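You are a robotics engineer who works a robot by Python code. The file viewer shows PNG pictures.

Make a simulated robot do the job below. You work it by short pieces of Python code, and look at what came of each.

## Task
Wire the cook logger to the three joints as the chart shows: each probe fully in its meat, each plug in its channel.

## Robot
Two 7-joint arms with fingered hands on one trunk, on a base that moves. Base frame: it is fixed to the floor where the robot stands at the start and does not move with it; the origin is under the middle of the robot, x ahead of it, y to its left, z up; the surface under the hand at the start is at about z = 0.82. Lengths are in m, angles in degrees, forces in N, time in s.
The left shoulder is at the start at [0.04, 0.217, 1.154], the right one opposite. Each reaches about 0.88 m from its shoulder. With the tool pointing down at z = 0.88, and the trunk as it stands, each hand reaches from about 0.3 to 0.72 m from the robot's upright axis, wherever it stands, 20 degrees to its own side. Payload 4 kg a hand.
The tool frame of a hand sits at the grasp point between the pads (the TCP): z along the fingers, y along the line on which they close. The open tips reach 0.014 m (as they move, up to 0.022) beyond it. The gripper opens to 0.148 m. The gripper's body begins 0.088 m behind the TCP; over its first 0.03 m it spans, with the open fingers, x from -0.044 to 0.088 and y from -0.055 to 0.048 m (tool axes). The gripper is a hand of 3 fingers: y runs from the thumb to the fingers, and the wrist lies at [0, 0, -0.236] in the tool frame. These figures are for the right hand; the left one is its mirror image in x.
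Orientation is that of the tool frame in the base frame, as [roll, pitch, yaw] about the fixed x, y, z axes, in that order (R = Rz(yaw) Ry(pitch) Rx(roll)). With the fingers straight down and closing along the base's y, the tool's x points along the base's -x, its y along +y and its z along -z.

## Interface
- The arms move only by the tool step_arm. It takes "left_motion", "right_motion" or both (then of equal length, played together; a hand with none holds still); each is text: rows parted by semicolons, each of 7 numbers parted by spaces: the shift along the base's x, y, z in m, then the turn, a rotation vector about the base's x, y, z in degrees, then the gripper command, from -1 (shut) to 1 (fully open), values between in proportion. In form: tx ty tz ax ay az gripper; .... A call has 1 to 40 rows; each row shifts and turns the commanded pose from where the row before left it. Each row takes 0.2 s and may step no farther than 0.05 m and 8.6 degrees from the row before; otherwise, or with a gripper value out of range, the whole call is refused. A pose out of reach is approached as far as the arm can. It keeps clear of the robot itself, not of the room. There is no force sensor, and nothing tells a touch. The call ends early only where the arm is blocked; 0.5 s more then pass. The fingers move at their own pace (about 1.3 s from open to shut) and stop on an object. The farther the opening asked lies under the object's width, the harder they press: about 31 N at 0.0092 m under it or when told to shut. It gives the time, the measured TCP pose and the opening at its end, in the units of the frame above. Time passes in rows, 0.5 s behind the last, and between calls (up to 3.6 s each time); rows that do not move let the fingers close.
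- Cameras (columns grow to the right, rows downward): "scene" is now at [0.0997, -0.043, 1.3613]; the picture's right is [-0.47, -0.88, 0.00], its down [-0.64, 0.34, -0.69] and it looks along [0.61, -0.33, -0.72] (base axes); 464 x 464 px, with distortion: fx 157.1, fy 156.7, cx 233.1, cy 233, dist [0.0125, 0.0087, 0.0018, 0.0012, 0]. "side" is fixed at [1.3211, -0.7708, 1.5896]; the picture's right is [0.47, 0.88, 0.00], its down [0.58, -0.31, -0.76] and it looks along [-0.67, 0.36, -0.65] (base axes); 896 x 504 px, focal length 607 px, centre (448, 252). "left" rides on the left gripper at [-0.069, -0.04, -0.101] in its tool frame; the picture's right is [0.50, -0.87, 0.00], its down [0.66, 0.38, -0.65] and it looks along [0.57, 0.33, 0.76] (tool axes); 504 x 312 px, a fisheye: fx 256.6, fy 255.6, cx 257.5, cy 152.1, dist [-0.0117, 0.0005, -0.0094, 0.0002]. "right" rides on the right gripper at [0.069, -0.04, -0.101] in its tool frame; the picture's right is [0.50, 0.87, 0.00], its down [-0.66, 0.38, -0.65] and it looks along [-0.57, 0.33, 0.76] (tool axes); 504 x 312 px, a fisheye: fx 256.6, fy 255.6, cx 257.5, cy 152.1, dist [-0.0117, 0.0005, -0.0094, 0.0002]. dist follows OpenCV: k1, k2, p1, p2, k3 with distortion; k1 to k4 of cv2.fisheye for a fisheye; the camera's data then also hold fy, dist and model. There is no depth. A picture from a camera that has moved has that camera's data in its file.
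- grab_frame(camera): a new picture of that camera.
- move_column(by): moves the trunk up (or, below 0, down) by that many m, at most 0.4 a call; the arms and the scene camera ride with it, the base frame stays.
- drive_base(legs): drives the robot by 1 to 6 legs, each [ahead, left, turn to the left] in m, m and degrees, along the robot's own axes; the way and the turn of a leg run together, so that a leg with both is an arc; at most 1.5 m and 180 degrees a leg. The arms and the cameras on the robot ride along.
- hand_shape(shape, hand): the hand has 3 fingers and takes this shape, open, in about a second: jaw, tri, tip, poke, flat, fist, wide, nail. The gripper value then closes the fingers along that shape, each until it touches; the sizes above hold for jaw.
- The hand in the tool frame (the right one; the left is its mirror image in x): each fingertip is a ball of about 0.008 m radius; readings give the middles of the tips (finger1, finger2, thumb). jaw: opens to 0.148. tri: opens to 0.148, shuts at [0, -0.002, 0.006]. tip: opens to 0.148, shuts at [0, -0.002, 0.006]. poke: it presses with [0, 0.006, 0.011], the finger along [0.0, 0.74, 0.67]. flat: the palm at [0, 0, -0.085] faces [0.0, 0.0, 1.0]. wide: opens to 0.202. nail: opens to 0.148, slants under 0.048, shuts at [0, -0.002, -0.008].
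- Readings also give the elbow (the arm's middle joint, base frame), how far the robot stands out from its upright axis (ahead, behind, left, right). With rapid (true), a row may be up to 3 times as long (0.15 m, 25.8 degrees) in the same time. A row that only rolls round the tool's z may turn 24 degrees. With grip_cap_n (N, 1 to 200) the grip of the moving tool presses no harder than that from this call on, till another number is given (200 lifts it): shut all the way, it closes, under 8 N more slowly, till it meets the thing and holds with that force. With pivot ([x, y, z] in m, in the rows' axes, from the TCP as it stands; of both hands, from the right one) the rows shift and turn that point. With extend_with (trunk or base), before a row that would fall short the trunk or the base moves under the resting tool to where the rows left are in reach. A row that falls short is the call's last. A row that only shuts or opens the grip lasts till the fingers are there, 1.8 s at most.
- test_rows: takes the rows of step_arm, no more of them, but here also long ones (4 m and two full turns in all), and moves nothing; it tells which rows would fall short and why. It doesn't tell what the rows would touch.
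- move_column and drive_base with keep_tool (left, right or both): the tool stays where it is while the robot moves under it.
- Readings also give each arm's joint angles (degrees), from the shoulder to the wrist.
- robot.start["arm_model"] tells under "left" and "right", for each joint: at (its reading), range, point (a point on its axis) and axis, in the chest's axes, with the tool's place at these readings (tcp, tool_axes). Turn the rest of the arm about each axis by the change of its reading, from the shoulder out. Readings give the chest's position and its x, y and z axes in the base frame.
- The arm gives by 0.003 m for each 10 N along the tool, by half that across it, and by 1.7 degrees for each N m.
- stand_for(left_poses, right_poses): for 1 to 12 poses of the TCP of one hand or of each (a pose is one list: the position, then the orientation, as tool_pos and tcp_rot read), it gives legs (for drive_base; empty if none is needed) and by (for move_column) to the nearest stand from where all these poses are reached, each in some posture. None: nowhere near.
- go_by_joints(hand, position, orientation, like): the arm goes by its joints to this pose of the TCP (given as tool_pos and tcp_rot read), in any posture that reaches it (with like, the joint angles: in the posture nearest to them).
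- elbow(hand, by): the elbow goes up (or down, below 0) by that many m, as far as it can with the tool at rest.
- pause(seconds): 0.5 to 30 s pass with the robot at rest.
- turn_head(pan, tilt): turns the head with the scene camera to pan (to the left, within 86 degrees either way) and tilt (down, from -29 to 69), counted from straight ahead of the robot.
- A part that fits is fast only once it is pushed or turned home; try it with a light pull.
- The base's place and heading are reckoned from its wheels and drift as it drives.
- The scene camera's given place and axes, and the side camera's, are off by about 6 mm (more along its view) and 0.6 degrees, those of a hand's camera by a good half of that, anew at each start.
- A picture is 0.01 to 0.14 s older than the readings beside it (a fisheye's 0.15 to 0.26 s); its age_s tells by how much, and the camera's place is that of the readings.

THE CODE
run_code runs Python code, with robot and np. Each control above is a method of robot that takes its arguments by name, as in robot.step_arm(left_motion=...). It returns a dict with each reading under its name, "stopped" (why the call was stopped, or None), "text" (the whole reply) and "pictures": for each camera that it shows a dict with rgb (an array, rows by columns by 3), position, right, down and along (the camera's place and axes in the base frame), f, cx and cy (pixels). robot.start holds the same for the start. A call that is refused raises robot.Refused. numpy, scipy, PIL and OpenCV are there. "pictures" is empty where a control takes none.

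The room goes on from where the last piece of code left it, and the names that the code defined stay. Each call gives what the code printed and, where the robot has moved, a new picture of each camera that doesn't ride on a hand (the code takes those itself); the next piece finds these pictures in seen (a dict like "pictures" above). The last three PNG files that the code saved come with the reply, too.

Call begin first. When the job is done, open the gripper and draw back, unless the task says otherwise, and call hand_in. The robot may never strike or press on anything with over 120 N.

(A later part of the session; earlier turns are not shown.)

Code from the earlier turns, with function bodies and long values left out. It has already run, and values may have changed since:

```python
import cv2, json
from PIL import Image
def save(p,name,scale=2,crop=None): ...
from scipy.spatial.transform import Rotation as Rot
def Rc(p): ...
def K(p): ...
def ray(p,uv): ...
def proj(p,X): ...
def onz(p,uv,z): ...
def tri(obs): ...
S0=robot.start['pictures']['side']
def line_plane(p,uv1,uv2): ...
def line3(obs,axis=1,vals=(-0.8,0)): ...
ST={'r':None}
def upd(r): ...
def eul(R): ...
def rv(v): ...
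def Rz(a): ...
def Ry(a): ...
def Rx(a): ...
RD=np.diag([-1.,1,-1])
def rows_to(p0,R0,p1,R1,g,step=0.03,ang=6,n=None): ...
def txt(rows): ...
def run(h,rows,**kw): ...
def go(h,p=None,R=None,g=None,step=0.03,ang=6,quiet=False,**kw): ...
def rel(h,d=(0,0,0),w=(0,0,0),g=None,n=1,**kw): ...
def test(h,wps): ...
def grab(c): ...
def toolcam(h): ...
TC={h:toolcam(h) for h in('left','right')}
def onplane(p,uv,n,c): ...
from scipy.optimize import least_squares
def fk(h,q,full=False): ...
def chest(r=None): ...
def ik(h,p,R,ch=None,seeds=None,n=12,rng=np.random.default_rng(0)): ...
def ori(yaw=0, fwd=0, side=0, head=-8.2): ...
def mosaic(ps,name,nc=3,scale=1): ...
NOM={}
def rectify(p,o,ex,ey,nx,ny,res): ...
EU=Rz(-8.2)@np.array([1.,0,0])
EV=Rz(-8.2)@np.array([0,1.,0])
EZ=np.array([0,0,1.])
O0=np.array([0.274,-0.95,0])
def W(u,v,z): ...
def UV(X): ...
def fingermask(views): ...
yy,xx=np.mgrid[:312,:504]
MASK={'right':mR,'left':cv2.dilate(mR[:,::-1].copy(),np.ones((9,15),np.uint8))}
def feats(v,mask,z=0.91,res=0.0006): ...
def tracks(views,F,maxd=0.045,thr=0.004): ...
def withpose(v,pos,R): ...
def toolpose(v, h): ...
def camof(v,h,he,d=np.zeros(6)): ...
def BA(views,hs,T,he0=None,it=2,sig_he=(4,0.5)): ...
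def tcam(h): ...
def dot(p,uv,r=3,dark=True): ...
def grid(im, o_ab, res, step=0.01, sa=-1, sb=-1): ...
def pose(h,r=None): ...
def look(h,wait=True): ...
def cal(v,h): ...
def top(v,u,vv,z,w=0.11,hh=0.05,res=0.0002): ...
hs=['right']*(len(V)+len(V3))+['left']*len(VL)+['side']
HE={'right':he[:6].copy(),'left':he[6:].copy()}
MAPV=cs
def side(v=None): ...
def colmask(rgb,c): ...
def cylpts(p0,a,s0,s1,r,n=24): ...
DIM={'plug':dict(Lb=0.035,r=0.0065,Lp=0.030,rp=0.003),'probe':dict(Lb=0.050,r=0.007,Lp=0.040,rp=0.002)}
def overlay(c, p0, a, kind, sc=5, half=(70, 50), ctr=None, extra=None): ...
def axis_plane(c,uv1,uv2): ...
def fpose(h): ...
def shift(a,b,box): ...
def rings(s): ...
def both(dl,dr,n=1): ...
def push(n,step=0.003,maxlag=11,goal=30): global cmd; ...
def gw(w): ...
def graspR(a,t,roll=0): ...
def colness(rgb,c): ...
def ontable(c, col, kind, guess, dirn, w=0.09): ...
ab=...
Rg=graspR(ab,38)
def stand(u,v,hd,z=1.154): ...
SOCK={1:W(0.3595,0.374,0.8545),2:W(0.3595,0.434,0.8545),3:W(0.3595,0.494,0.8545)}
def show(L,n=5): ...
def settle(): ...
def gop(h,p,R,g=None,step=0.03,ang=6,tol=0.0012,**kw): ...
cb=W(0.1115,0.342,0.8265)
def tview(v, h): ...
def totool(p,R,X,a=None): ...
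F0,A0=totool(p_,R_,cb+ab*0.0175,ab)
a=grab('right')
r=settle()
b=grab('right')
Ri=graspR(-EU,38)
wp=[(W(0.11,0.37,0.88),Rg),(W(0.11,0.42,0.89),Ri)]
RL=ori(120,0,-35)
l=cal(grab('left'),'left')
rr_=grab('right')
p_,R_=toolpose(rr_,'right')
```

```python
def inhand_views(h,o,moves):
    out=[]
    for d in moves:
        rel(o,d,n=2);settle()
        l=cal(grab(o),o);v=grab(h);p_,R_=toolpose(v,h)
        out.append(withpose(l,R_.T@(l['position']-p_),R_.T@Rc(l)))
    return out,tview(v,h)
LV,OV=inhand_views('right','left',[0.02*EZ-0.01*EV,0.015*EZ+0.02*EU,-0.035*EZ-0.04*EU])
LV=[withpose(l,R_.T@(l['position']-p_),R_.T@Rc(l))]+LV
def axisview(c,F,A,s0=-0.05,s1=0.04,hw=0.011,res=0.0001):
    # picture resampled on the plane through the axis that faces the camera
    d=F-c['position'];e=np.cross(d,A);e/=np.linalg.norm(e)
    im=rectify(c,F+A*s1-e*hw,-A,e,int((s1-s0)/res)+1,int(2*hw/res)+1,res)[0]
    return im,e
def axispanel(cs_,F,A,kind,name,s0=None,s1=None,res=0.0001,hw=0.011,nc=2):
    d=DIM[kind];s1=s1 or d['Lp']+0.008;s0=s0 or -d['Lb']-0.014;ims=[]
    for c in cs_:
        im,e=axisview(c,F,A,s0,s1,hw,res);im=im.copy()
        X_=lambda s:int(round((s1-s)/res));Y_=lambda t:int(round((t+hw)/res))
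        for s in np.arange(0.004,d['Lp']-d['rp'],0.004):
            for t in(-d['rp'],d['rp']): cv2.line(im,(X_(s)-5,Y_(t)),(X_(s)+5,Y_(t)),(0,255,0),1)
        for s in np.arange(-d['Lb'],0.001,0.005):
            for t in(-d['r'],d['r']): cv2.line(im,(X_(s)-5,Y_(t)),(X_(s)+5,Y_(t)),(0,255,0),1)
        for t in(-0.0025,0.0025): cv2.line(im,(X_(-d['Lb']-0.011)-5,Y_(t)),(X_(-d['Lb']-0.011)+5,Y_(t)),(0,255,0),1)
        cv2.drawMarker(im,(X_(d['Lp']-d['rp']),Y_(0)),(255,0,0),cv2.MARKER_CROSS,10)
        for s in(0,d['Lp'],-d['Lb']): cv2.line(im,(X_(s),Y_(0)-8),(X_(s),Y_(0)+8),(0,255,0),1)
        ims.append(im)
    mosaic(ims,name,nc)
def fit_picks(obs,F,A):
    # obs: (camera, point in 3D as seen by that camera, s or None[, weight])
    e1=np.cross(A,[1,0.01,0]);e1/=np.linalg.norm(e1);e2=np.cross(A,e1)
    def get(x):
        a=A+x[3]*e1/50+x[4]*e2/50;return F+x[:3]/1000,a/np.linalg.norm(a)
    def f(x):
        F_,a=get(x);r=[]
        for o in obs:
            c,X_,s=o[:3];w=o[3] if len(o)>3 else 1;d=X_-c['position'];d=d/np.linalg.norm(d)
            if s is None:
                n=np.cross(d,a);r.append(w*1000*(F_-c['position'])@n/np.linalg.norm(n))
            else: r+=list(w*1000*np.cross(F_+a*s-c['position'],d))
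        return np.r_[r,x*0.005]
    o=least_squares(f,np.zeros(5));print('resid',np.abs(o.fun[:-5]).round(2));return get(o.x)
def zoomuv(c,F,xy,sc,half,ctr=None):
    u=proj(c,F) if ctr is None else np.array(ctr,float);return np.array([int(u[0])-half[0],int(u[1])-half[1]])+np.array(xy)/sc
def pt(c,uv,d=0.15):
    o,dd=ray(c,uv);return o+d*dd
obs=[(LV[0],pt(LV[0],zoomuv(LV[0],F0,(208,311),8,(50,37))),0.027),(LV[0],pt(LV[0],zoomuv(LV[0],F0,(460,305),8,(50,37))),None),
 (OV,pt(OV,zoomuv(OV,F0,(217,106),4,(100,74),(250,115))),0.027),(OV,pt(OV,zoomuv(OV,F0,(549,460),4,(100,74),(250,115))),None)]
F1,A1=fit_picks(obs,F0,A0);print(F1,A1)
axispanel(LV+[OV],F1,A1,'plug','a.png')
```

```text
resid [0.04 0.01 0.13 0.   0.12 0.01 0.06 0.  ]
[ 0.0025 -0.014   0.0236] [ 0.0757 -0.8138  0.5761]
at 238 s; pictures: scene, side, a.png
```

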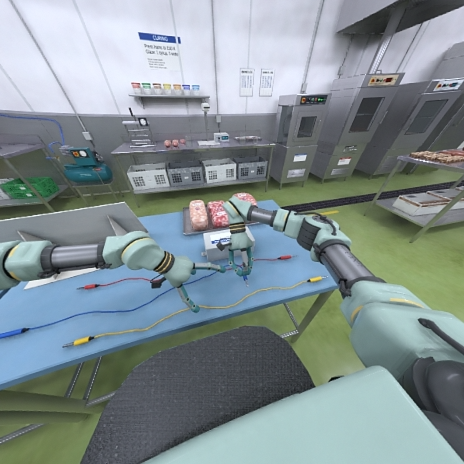

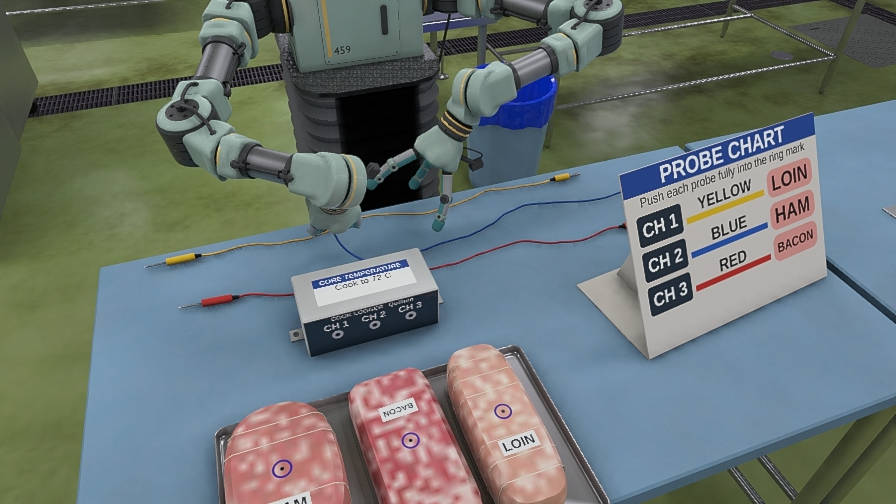

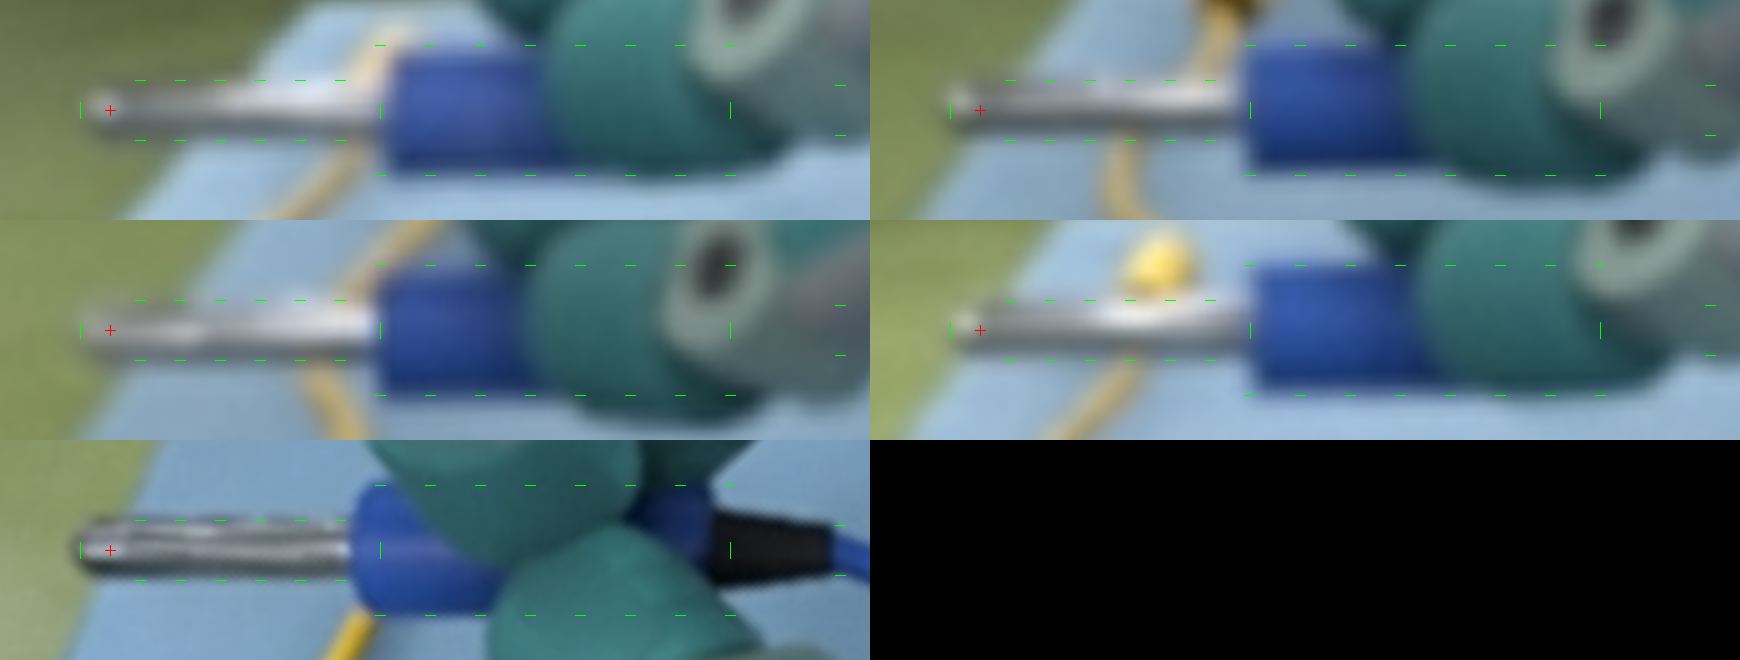

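```python
def refine(cs_,F,A,offs,kind):
    # offs: per view, list of (s, sideways offset in mm as the panel shows it (down +), axial offset or None)
    obs=[]
    for c,L in zip(cs_,offs):
        d=F-c['position'];e=np.cross(d,A);e/=np.linalg.norm(e);own=np.linalg.norm(d)<0.17
        for s,t,ax in L: obs.append((c,F+A*(s+(ax or 0)/1000)+e*t/1000,s if ax is not None else None,3 if own else 1))
    return fit_picks(obs,F,A)
F1,A1=refine(LV+[OV],F1,A1,[[(0.027,-0.1,None),(-0.006,0.1,None)],[(0.027,-0.6,None),(-0.006,-0.5,None)],[(0.027,-0.1,None),(-0.006,-0.1,None)],[(0.027,-0.5,None),(-0.006,-0.5,None)],[(0.027,-0.25,0.2),(-0.044,-0.15,None)]],'plug');print(F1,A1)
HELD=dict(F=F1,A=A1,ref=OV)
def holdR(a,A,roll=0,up=EZ):
    # tool orientation that points the held axis A along a, with the hand on the side 'up'
    a=np.array(a,float)/np.linalg.norm(a);u=up-a*(a@up);u/=np.linalg.norm(u);u=rv(a*roll)@u
    ut=np.array([0,0,-1.]);ut=ut-A*(A@ut);ut/=np.linalg.norm(ut)
    return np.array([a,u,np.cross(a,u)]).T@np.array([A,ut,np.cross(A,ut)])
def hd_(deg): return Rz(deg)@EU
go('left',W(0.10,0.70,0.98),step=0.04,quiet=True)
go('left',W(0.05,0.92,1.10),ori(100,0,0),step=0.04,ang=8)
R45=holdR(hd_(225),A1)
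print(test('right',[(W(0.17,0.47,0.98),R45)]))
go('right',W(0.17,0.47,0.98),R45,step=0.015,ang=5)
q=np.array(ST['r']['right_joint angles'])
for f_ in np.linspace(0,1,5):
    o=ik('right',W(0.17+0.1*f_,0.47,0.98),R45,stand(-0.33+0.085*f_,0.57-0.04*f_,55*f_),seeds=[q])[0];q=o[2];print(o[:3],UV(o[3]))
for z in (1.154,1.10):
  for P,R_ in[(W(0.405,0.46,0.96),R45),(W(0.405,0.45,0.87),R45),(SOCK[2]+0.034*EU-holdR(-EU,A1)@F1,holdR(-EU,A1))]:
    o=ik('right',P,R_,stand(-0.245,0.53,55,z),seeds=[q])[0];print(z,o[:3],UV(o[3]))
```

```text
resid [0.23 0.35 0.27 0.25 0.23 0.15 0.17 0.25 0.   0.   0.   0.  ]
[ 0.0024 -0.0142  0.0235] [ 0.0755 -0.8152  0.5742]
left at [ 0.4594 -0.045   1.0988] err [ 4.6926  1.5373 -1.2   ] ang 0.22 w 0.1458 j [138.8, 62.8, -117.3, 113.8, -105.3, 120.2, 15.8]
every row is in reach
right fingertips at the last pose, as now bent (base frame): [[0.502, -0.502, 0.976], [0.515, -0.518, 0.975], [0.506, -0.513, 0.982]]
right at [ 0.509  -0.5106  0.9812] err [-0.2976 -1.5479  1.2   ] ang 0.25 w 0.0134 j [102.6, 3.6, -112.8, 60.2, -122.7, 147.1, 123.0]
(np.float64(0.0), 23, array([ 106.,    0., -122.,   58., -109.,  139.,  125.])) [0.0676 0.3795 1.238 ]
(np.float64(0.0), 27, array([ 107.,   20., -120.,   76., -108.,  135.,  141.])) [0.1385 0.3433 1.245 ]
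(np.float64(0.0), 22, array([ 108.,   40., -117.,   90., -111.,  137.,  150.])) [0.2017 0.318  1.234 ]
(np.float64(0.0), 18, array([ 110.,   61., -116.,  101., -118.,  143.,  154.])) [0.2545 0.3024 1.212 ]
(np.float64(0.0), 6, array([ 118.,   82., -118.,  109., -133.,  158.,  147.])) [0.2918 0.2956 1.177 ]
1.154 (np.float64(0.0), 14, array([ 118.,   71., -133.,   73., -132.,  149.,  122.])) [0.3101 0.3579 1.203 ]
1.154 (np.float64(0.0), 29, array([  93.,   73., -113.,   71., -128.,  135.,  131.])) [0.3132 0.3573 1.148 ]
1.154 (np.float64(0.0), 18, array([  77.,   77.,  -95.,   52., -114.,  134.,  154.])) [0.3044 0.3278 1.127 ]
1.1 (np.float64(0.0), 0, array([ 133.,   67., -147.,   72., -132.,  154.,  115.])) [0.3025 0.3618 1.189 ]
1.1 (np.float64(0.0), 20, array([ 108.,   73., -124.,   73., -132.,  144.,  125.])) [0.3101 0.3508 1.125 ]
1.1 (np.float64(0.0), 19, array([  94.,   79., -105.,   55., -122.,  145.,  150.])) [0.3015 0.3193 1.098 ]
at 244 s; pictures: scene, side
```

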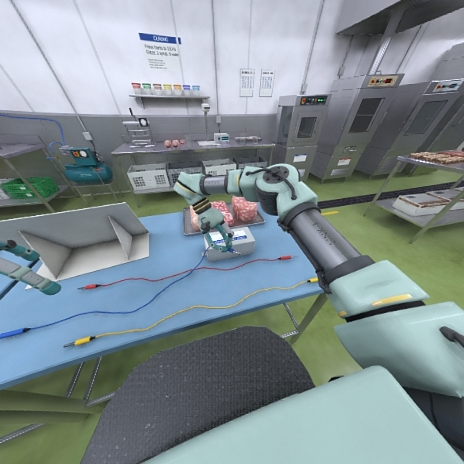

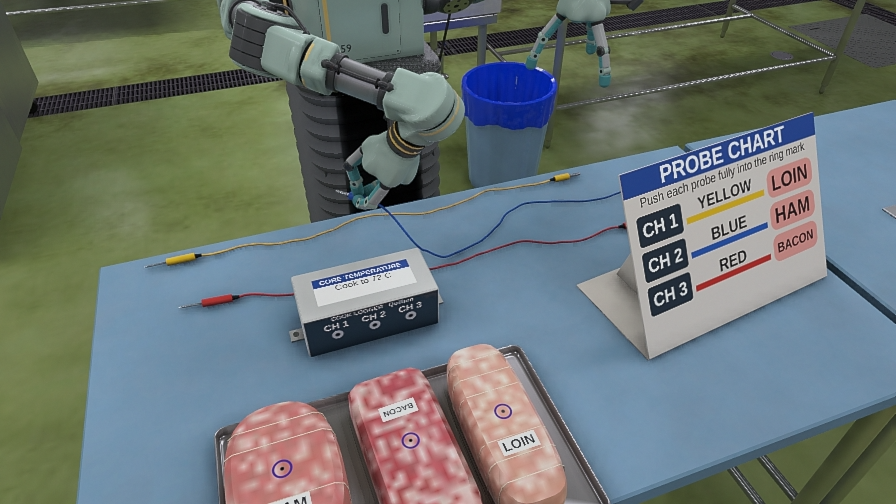

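```python
def basepose():
    x,y,h=ST['r']['robot x, y, heading'];return UV([x,y,0])[:2],h+8.2
def drive_to(u,v,hd,keep=None):
    (u0,v0),h0=basepose();dh=hd-h0;d=Rz(-(h0+dh/2))@np.array([u-u0,v-v0,0])/np.sinc(np.radians(dh)/2/np.pi)
    kw=dict(keep_tool=keep) if keep else {}
    r=upd(robot.drive_base(legs=[[float(d[0]),float(d[1]),float(dh)]],**kw))
    print('base',basepose(),'R',UV(r['right_tool_pos']).round(3),r['right_joint angles'],'L',UV(r['left_tool_pos']).round(3));return r
r=drive_to(-0.30,0.57,20,'right')
go('right',W(0.26,0.47,0.97),R45,step=0.015)
r=drive_to(-0.28,0.565,42,'right')
go('right',W(0.35,0.47,0.96),R45,step=0.015)
```

```text
base (array([-0.302 ,  0.5686]), 19.799999999999997) R [0.171 0.467 0.98 ] [101.0, 36.8, -103.5, 94.5, -122.9, 147.1, 148.7] L [-0.05   1.027  1.099]
right at [ 0.5998 -0.5212  0.9719] err [1.4226 0.6887 1.9   ] ang 0.28 w 0.0134 j [103.1, 27.3, -115.6, 67.1, -123.3, 145.1, 127.2]
base (array([-0.273,  0.572]), 41.8) R [0.261 0.467 0.97 ] [109.5, 65.2, -115.2, 97.5, -126.6, 147.5, 143.6] L [-0.219  1.083  1.099]
right at [ 0.6871 -0.5336  0.9591] err [-0.3573  1.1253 -0.9   ] ang 0.23 w 0.0134 j [108.2, 55.8, -122.9, 71.3, -127.5, 144.9, 124.7]
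at 256 s; pictures: scene, side
```

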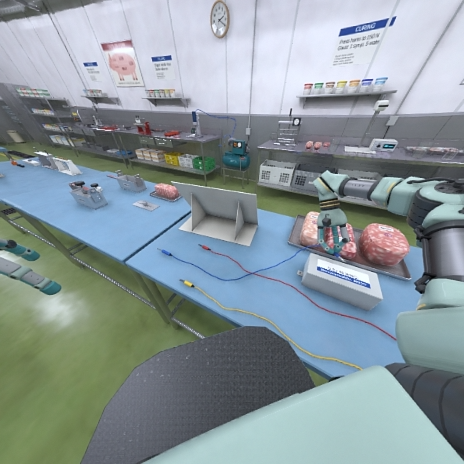

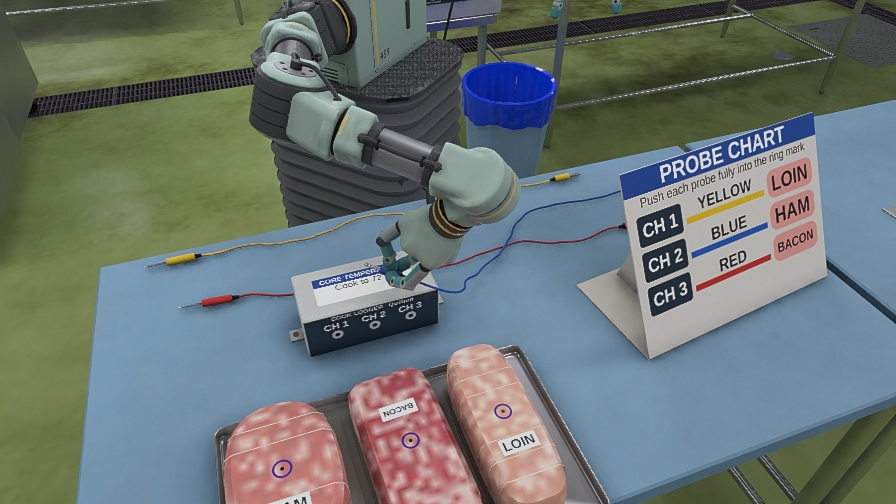

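```python
r=drive_to(-0.263,0.56,58,'right')
R0_=holdR(-EU,A1);R20=holdR(hd_(205),A1)
print(test('right',[(W(0.42,0.47,0.96),R45),(W(0.415,0.46,0.90),R45),(W(0.415,0.45,0.87),R45),(SOCK[2]+0.036*EU-R0_@F1,R0_),(SOCK[2]-R0_@F1,R0_)]))
FV=[look('right')]
go('right',W(0.43,0.46,0.95),R20,step=0.015,ang=4);FV.append(look('right'))
mosaic(FV,'a.png',2,1.7)
```

```text
base (array([-0.2659,  0.5561]), 57.8) R [0.349 0.468 0.961] [131.3, 81.8, -138.5, 86.3, -144.5, 159.2, 121.0] L [-0.352  1.066  1.099]
every row is in reach
right fingertips at the last pose, as now bent (base frame): [[0.717, -0.566, 0.862], [0.715, -0.587, 0.862], [0.711, -0.577, 0.869]]
right at [ 0.7658 -0.5569  0.9491] err [ 0.5869 -0.8666 -0.9   ] ang 0.24 w 0.0134 j [111.4, 71.6, -131.6, 47.9, -129.8, 150.1, 117.5]
at 262 s; pictures: scene, side, a.png
```

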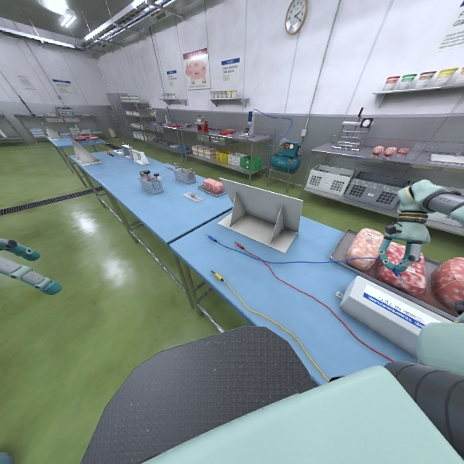

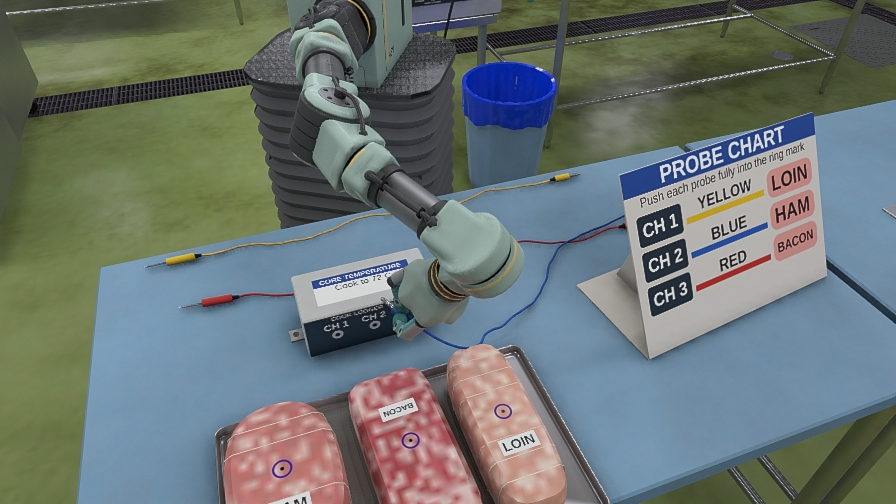

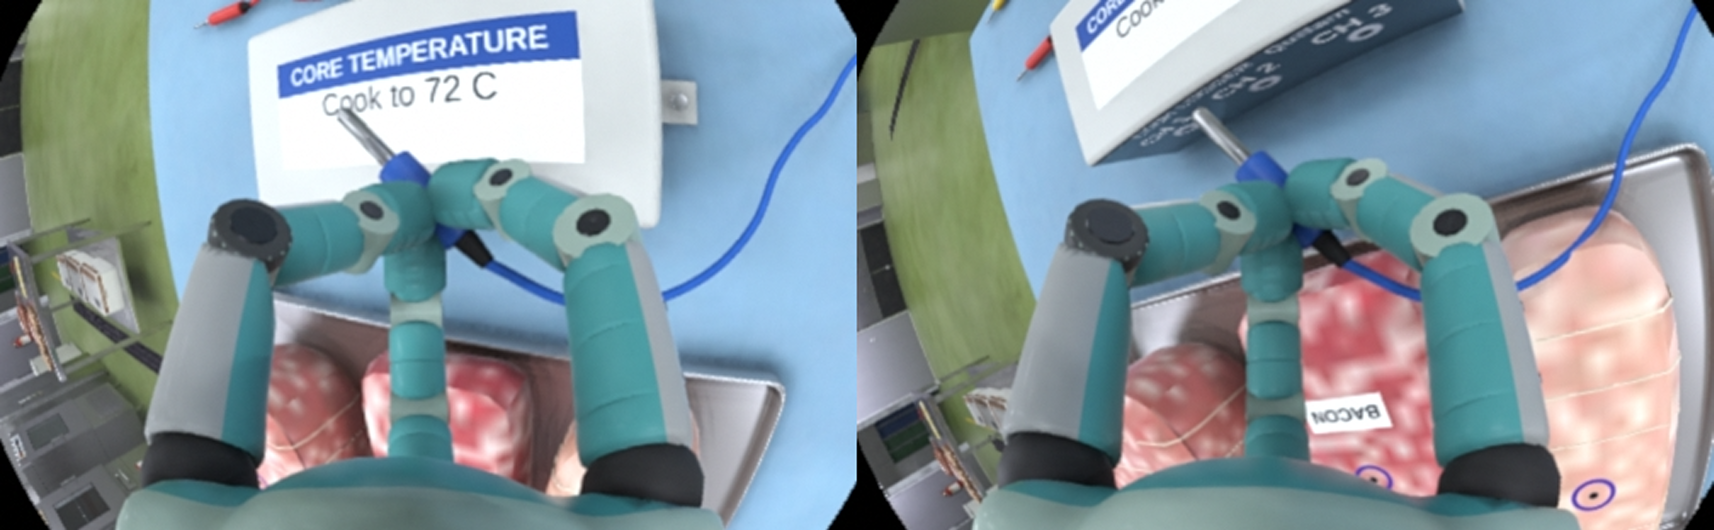

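```python
HEAD=-8.2
def RF(): return Rz(HEAD)
def toU(c): return withpose(c,UV(c['position']),RF().T@Rc(c))
MAPU=[toU(c) for c in MAPV];SU=MAPU[-1]
ex,ey,ez=np.eye(3)
def side(v=None):
    v=v or robot.grab_frame(camera='side')['pictures']['side'];return withpose(v,O0+RF()@SU['position'],RF()@Rc(SU))
def sideU(v=None):
    v=v or robot.grab_frame(camera='side')['pictures']['side'];return withpose(v,SU['position'],Rc(SU))
ZT=0.9052
def gray(im): return cv2.cvtColor(im,cv2.COLOR_RGB2GRAY).astype(np.float32)
def rectm(c,mask,*a):
    im,uv=rectify(c,*a);m=cv2.remap(mask,uv[...,0],uv[...,1],cv2.INTER_NEAREST,borderValue=255)==0;return im,m
TOPA=(np.array([0.24,0.315,ZT]),ey,ex,600,325,0.0004)
acc=0;wt=0
for i in(0,1,2,3,4,6,7,8,13):
    im,m=rectm(MAPU[i],MASK[hs[i]],*TOPA);m=cv2.erode(m.astype(np.uint8),np.ones((9,9),np.uint8))>0
    g=im.astype(float);g=g/np.median(g[60:270,40:70][m[60:270,40:70]] if m[60:270,40:70].any() else 235)*230
    acc=acc+g*m[...,None];wt=wt+m[...,None]
TOPREF=np.clip(acc/np.maximum(wt,1),0,255).astype(np.uint8)
# front edge of the top, seen from beyond it
for i in(3,4,8):
    im,m=rectm(MAPU[i],MASK[hs[i]],*TOPA);g=cv2.GaussianBlur(gray(im),(0,0),1)
    cols=np.arange(60,540,10);es=[]
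    for x in cols:
        d=-np.diff(g[280:320,x]);d=np.maximum(d-0.4*d.max(),0);es.append(280.5+(d*np.arange(len(d))).sum()/d.sum())
    k=np.polyfit(0.315+cols*0.0004-0.434,0.24+np.array(es)*0.0004,1);print(i,'edge u at v=.434',k[1],'deg',np.degrees(k[0]))
for uf in(0.359,0.360):
    print([onplane(SU,dot(SU,p,r=3),ex,uf) for p in[(337.5,334),(374.5,324.5),(410.5,315)]])
save(grid(TOPREF,(0.315,0.24),0.0004,sa=1,sb=1),'a.png',2)
```

```text
3 edge u at v=.434 0.358575678350985 deg -0.648532863081338
4 edge u at v=.434 0.3587815568389746 deg -0.5345032202888115
8 edge u at v=.434 0.35804481410997535 deg -0.5370086517554457
[array([0.359 , 0.3755, 0.8584]), array([0.359 , 0.4353, 0.8597]), array([0.359 , 0.4951, 0.8603])]
[array([0.36  , 0.3754, 0.8596]), array([0.36  , 0.4352, 0.8608]), array([0.36  , 0.4949, 0.8614])]
at 262 s; pictures: a.png
```

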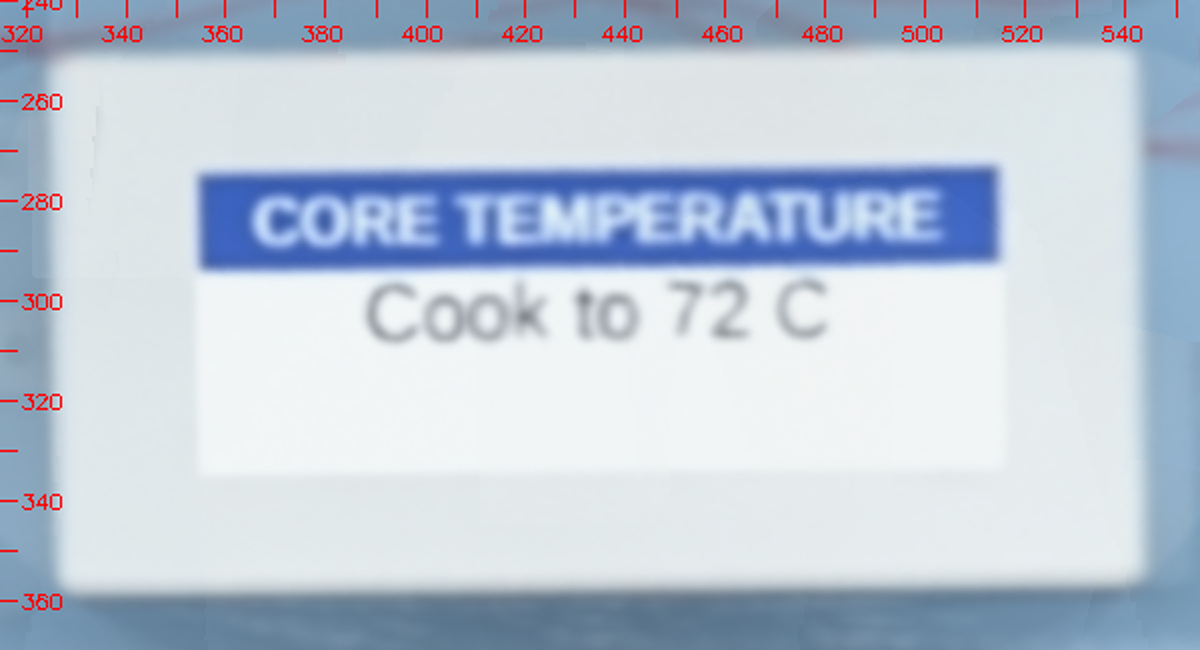

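```python
LN=Rz(0.57)@ex;LT=Rz(0.57)@ey;LC=np.array([0.359,0.4353,0.860])
SOCKU={k:LC+(k-2)*0.06*LT for k in(1,2,3)}
def plane_tex(ref,A,box=None,blur=1.5):
    o,e1,e2,nx,ny,res=A;g=cv2.GaussianBlur(gray(ref) if ref.ndim==3 else ref,(0,0),blur)
    gm=cv2.GaussianBlur(np.hypot(cv2.Sobel(g,cv2.CV_32F,1,0),cv2.Sobel(g,cv2.CV_32F,0,1)),(0,0),3)
    m=gm>0.12*gm.max();mm=np.zeros_like(m);x0,y0,x1,y1=box;mm[y0:y1,x0:x1]=1;m&=mm;m[1::2]=0;m[:,1::2]=0
    ys,xs=np.nonzero(m);return dict(X=o+res*(xs[:,None]*e1+ys[:,None]*e2),g=g[ys,xs],n=np.cross(e1,e2))
TEX={'top':plane_tex(TOPREF,TOPA,(80,65,520,200))}
from scipy.ndimage import map_coordinates
def occl(v,extra=None):
    # fingers: teal, with the fixed outline of the shut hand
    hsv=cv2.cvtColor(v['rgb'],cv2.COLOR_RGB2HSV);m=((hsv[...,0]>70)&(hsv[...,0]<96)&(hsv[...,1]>35)).astype(np.uint8)*255
    m=cv2.morphologyEx(m,cv2.MORPH_OPEN,np.ones((3,3),np.uint8));m=cv2.dilate(m,np.ones((15,15),np.uint8))
    m[np.hypot(xx-257,yy-152)>255]=255;m[:2]=255;m[-2:]=255
    if extra is not None: cv2.fillConvexPoly(m,cv2.convexHull(extra.astype(np.int32)),255)
    return m
def heldhull(h,kind='plug'):
    d=DIM[kind];c=tview(TC[h],h);return proj(c,np.r_[cylpts(HELD['F'],HELD['A'],-d['Lb']-0.012,0.002,d['r']+0.002),cylpts(HELD['F'],HELD['A'],0,d['Lp']+0.002,d['rp']+0.002)])
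def register(c,mask,texs,sig=(8,8,2,0.12,0.12,0.6),search=0,verbose=True):
    g0=gray(c['rgb']);x=np.zeros(6)
    def cam(x): return withpose(c,c['position']+x[:3]/1000,rv(x[3:])@Rc(c))
    def vis(x):
        out=[]
        for t in texs:
            uv=proj(cam(x),t['X']);ok=(uv[:,0]>2)&(uv[:,0]<501)&(uv[:,1]>2)&(uv[:,1]<309)
            ok[ok]=mask[uv[ok,1].round().astype(int),uv[ok,0].round().astype(int)]==0
            if ok.sum()>150: out.append((t['X'][ok],t['g'][ok]))
        return out
    def res(x,g,VV):
        r=[]
        for X_,t in VV:
            uv=proj(cam(x),X_);s=map_coordinates(g,[uv[:,1],uv[:,0]],order=1,mode='nearest')
            r.append((s-s.mean())/(s.std()+1e-6)-(t-t.mean())/t.std())
        return np.concatenate(r)
    if search:
        g=cv2.GaussianBlur(g0,(0,0),1.5);best=(1e9,x)
        for a in np.arange(-search,search+1,2.):
            for b in np.arange(-search,search+1,2.):
                y=np.array([a,b,0,0,0,0.]);VV=vis(y)
                if VV:
                    e=(res(y,g,VV)**2).mean()
                    if e<best[0]:best=(e,y)
        x=best[1]
    for bl in(1.5,0.7,0.3):
        g=cv2.GaussianBlur(g0,(0,0),bl);VV=vis(x)
        if not VV: print('nothing seen');return c,x
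        x=least_squares(lambda y:np.r_[res(y,g,VV)*0.6,y/np.array(sig)],x,diff_step=None,x_scale=[1,1,1,.2,.2,.2],method='trf',jac=lambda y:np.stack([(np.r_[res(y+e*0.05,g,VV)*0.6,(y+e*0.05)/np.array(sig)]-np.r_[res(y-e*0.05,g,VV)*0.6,(y-e*0.05)/np.array(sig)])/0.1 for e in np.eye(6)],1),max_nfev=15).x
    if verbose: print('reg',x.round(2),'ncc %.3f'%(1-(res(x,g,VV)**2).mean()/2),[len(a) for a,b in VV])
    return cam(x),x
def calU(v,h): return toU(cal(v,h))
def refit_frame(c0,c1,useyaw=True):
    # make the frame such that the camera read as c0 reads as c1 (shift and heading only)
    global O0,EU,EV,HEAD
    Pw=O0+RF()@c0['position'];yaw=Rot.from_matrix(Rc(c1)@Rc(c0).T).as_rotvec(degrees=True)[2] if useyaw else 0
    HEAD-=yaw;EU=RF()@ex;EV=RF()@ey;O=Pw-RF()@c1['position'];O0=np.array([O[0],O[1],0]);print('frame',O0,HEAD)
for v in FV:
    c=calU(v,'right');c1,x=register(c,occl(v,heldhull('right')),[TEX['top']],search=14)
```

```text
reg [-0.84  9.52 -0.26 -0.09 -0.    0.83] ncc 0.955 [8025]
reg [ 0.02  9.52 -0.5   0.02 -0.    0.68] ncc 0.990 [2124]
at 262 s; pictures: none, as the robot has not moved
```

```python
c=calU(FV[0],'right');c1,x=register(c,occl(FV[0],heldhull('right')),[TEX['top']],search=14);refit_frame(c,c1)
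def ori(yaw=0,fwd=0,side=0): return Rz(HEAD)@Ry(-fwd)@Rx(side)@Rz(yaw)@RD
def WU(X): return O0+RF()@np.array(X)
def held_to(h,front,a,roll=0,up=ez,precise=False,**kw):
    # front, a in the table frame
    R=holdR(RF()@np.array(a),HELD['A'],roll,RF()@np.array(up,float));p=WU(front)-R@HELD['F']
    return (gop if precise else go)(h,p,R,**kw)
def dirU(heading,pitch=0): return Rz(heading)@Ry(pitch)@ex
held_to('right',[0.392,0.445,0.94],dirU(222),step=0.015,ang=4)
held_to('right',[0.392,0.440,0.90],dirU(222),step=0.01,ang=4);FV.append(look('right'))
held_to('right',[0.392,0.440,0.868],dirU(222),step=0.008,ang=4);FV.append(look('right'))
mosaic(FV[2:],'a.png',2,1.7)
```

```text
reg [-0.84  9.52 -0.26 -0.09 -0.    0.83] ncc 0.955 [8025]
frame [ 0.2664 -0.9538  0.    ] -9.031722011200571
right at [ 0.7428 -0.5638  0.9515] err [-2.3498 -0.8101  0.5131] ang 0.20 w 0.0134 j [121.2, 76.2, -136.1, 65.7, -138.1, 150.6, 114.3]
right at [ 0.7455 -0.5655  0.9114] err [1.1351 2.4279 0.4131] ang 0.17 w 0.0134 j [109.4, 76.3, -128.8, 63.7, -131.0, 140.7, 120.7]
right at [ 0.744  -0.567   0.8785] err [-0.3649  0.9279 -0.4869] ang 0.05 w 0.0134 j [101.2, 76.0, -124.6, 62.9, -125.2, 133.1, 125.7]
at 269 s; pictures: scene, side, a.png
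```

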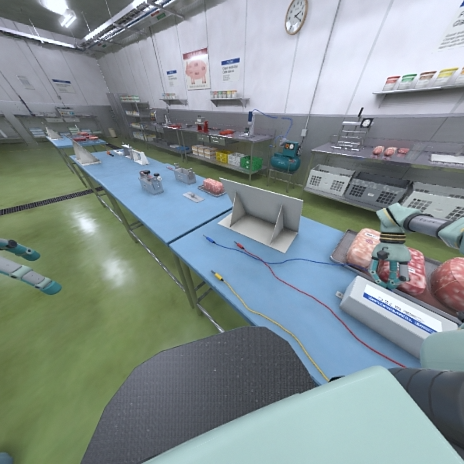

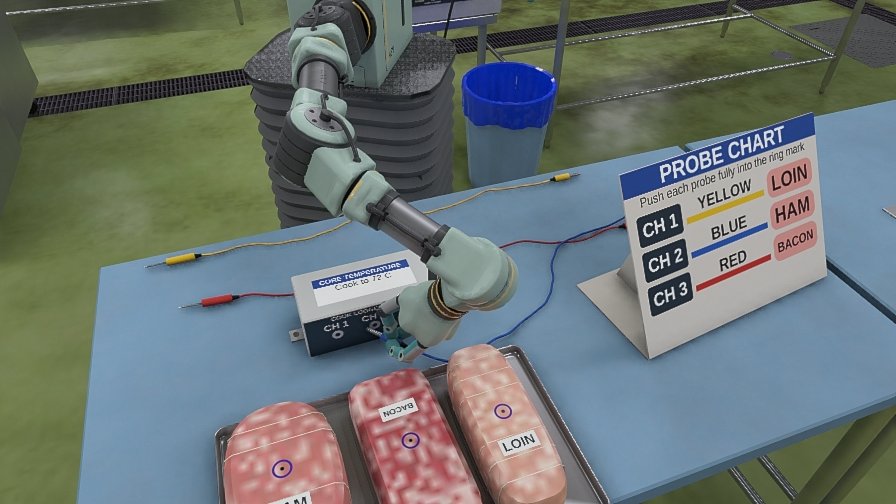

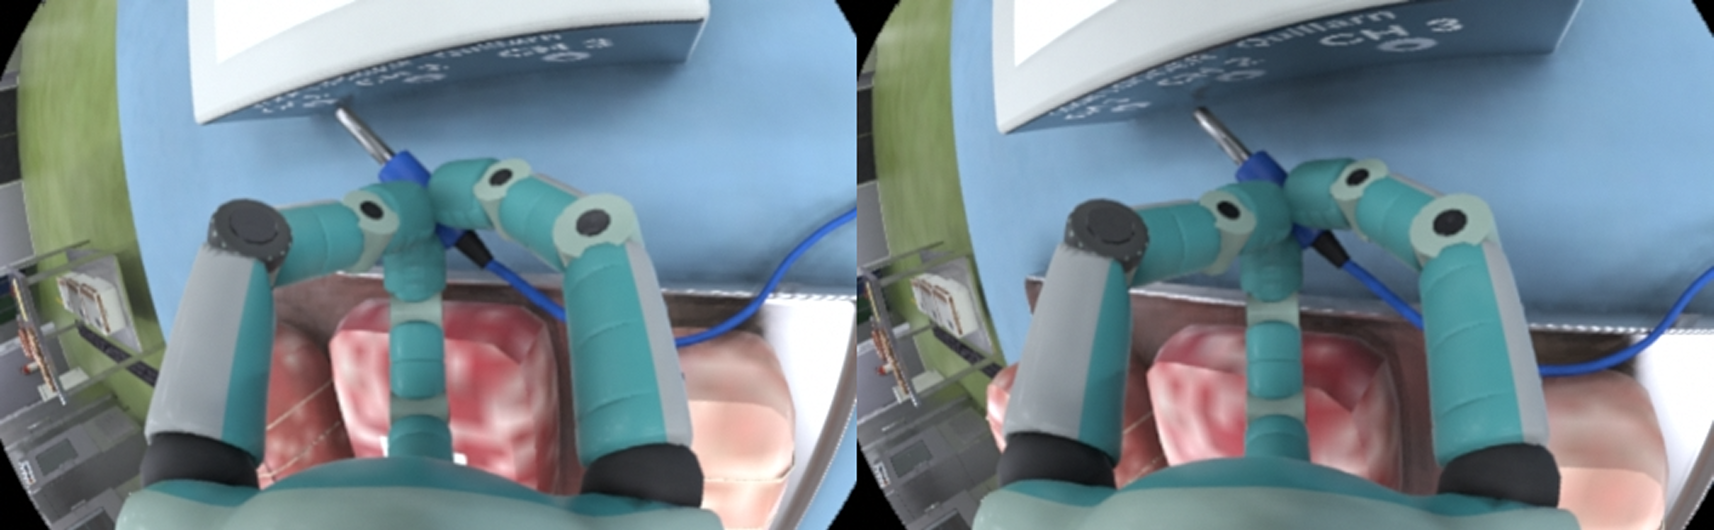

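```python
held_to('right',[0.394,0.438,0.861],dirU(203),step=0.008,ang=3);FV.append(look('right'))
held_to('right',SOCKU[2]+0.037*LN,-LN,step=0.008,ang=3,precise=True);FV.append(look('right',False))
def circ(C,r,n=ex,k=32):
    e1=np.cross(n,[0.01,0.5,0.86]);e1/=np.linalg.norm(e1);e2=np.cross(n,e1);t=np.linspace(0,2*np.pi,k)[:,None];return C+r*(np.cos(t)*e1+np.sin(t)*e2)
def heldU(c,h):
    # held end in the table frame, given that hand's camera in the table frame
    t=tview(c,h);R=Rc(c)@Rc(t).T;p=c['position']-R@t['position'];return p+R@HELD['F'],R@HELD['A']
FACEA=(LC-0.115*LT+0.05*ez,LT,-ez,767,317,0.0003)
ims=[]
for v in FV[1:]:
    c=calU(v,'right');ims.append(rectify(c,*FACEA)[0])
ims.append(rectify(sideU(S0),*FACEA)[0])
for im in ims:
    for k in(-1,0,1): cv2.drawMarker(im,(int(round((0.115+0.06*k)/0.0003)),int(round(0.05/0.0003))),(255,0,0),cv2.MARKER_CROSS,12)
mosaic(ims,'a.png',2)
c=calU(FV[-1],'right');F_,A_=heldU(c,'right')
Image.fromarray(overlay(c,F_,A_,'plug',sc=5,half=(140,85),ctr=(230,88),extra=[circ(SOCKU[k],r,LN) for k in SOCKU for r in(0.009,)])).save('b.png')
```

```text
right at [ 0.7509 -0.5804  0.8719] err [ 1.8804 -2.4003 -0.0869] ang 0.49 w 0.0134 j [94.5, 75.5, -121.5, 48.9, -116.7, 133.9, 130.3]
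right uvz [420.  435.3 871.5] err [-1.3  0.5  0.5] ang 0.32 w 0.0134 j [89.6, 78.6, -116.4, 41.9, -108.1, 133.6, 143.0]
at 275 s; pictures: scene, side, a.png, b.png
```

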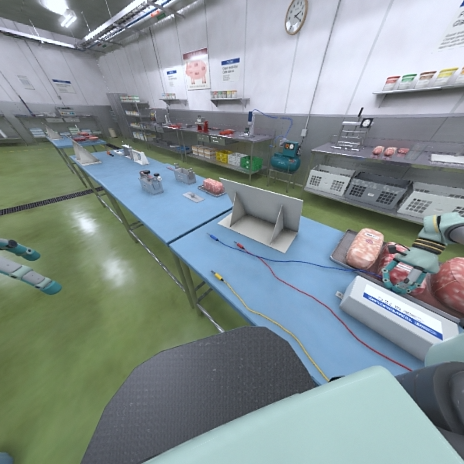

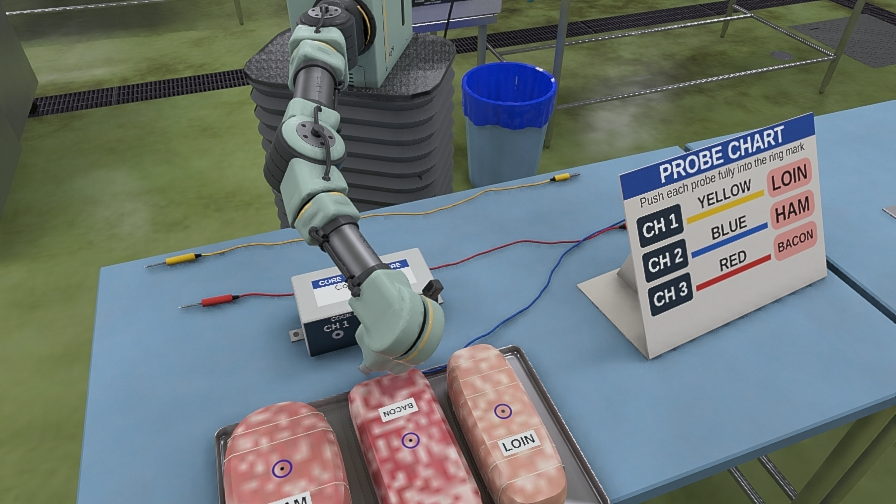

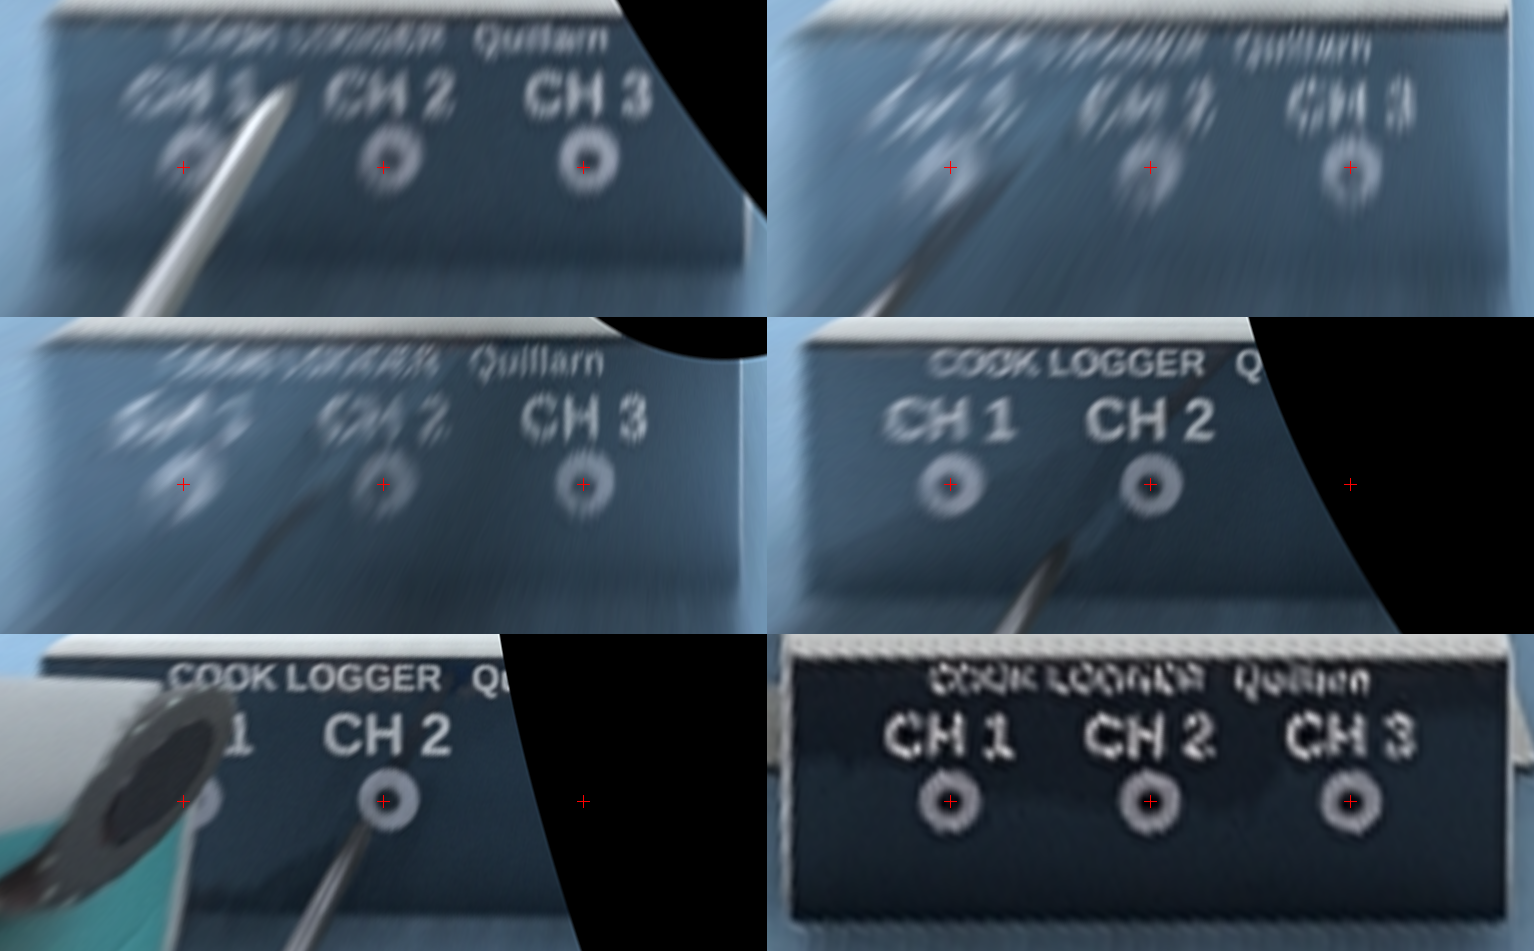

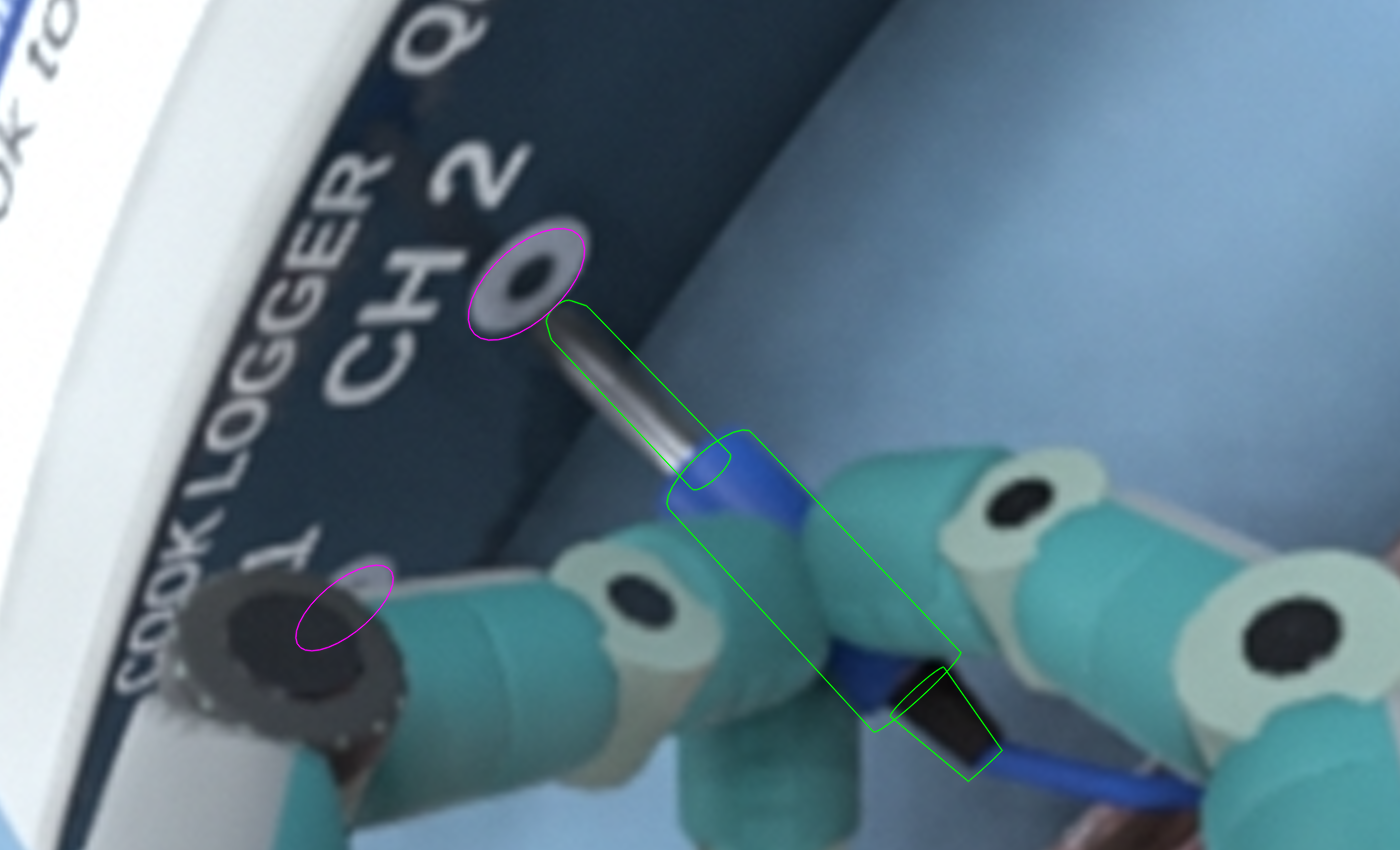

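```python
FACEREF=rectify(sideU(S0),*FACEA)[0]
TEX['face']=plane_tex(FACEREF,FACEA,(100,12,670,215),blur=2.5)
regs=[]
for v in FV[1:]:
    c=calU(v,'right');m=occl(v,heldhull('right'));c1,x=register(c,m,[TEX['top'],TEX['face']],sig=(3,3,2,0.12,0.12,0.3));regs.append(c1)
def ringcentre(c,k):
    im=gray(rectify(c,SOCKU[k]-0.014*LT+0.014*ez,LT,-ez,141,141,0.0002)[0]);gy,gx=np.mgrid[:141,:141]
    def f(p):
        r=np.hypot(gx-p[0],gy-p[1]);mod=p[2]+p[3]*(1/(1+np.exp((r-p[4])/p[6]))-1/(1+np.exp((r-p[5])/p[6])));return ((mod-im)*(np.hypot(gx-70,gy-70)<54)).ravel()
    o=least_squares(f,[70,70,50,100,45,20,3],loss='soft_l1',f_scale=10).x
    return SOCKU[k]+(o[0]-70)*0.0002*LT-(o[1]-70)*0.0002*ez,o[4]*0.2,o[5]*0.2
for i,k in[(0,2),(0,3),(2,3),(3,1),(3,2),(4,2)]:
    P,ro,ri=ringcentre(regs[i],k);print(i,k,((P-SOCKU[k])*1000).round(2),round(ro,2),round(ri,2),(regs[i]['position']*1000).round())
OV=tview(FV[-1],'right')
axispanel([OV,HELD['ref']],HELD['F'],HELD['A'],'plug','a.png',res=0.00007,nc=1)
```

```text
reg [ 2.23 -1.35 -0.68  0.11  0.42 -0.  ] ncc 0.880 [2091, 14941]
reg [ 2.63 -0.05 -1.15 -0.22  1.03 -0.1 ] ncc 0.724 [15922]
reg [ 1.84  0.24 -0.96 -0.31  0.87  0.02] ncc 0.664 [15741]
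reg [ 0.62 -0.37  0.56  0.11  0.07 -0.14] ncc 0.906 [1434, 10901]
reg [ 0.68 -1.13  0.85  0.09 -0.16 -0.05] ncc 0.861 [4321, 10104]
0 2 [-0.    0.17  0.19] 8.72 3.45 [ 425.  541. 1060.]
0 3 [-0.    0.06 -0.08] 8.9 3.58 [ 425.  541. 1060.]
2 3 [-0.    0.26  0.57] 8.62 3.31 [387. 524. 989.]
3 1 [ 0.   -0.23  0.09] 9.02 3.52 [417. 515. 984.]
3 2 [ 0.   -0.2  -0.28] 9.18 3.73 [417. 515. 984.]
4 2 [ 0.   -0.21 -0.35] 9.31 3.79 [445. 501. 985.]
at 275 s; pictures: a.png
```

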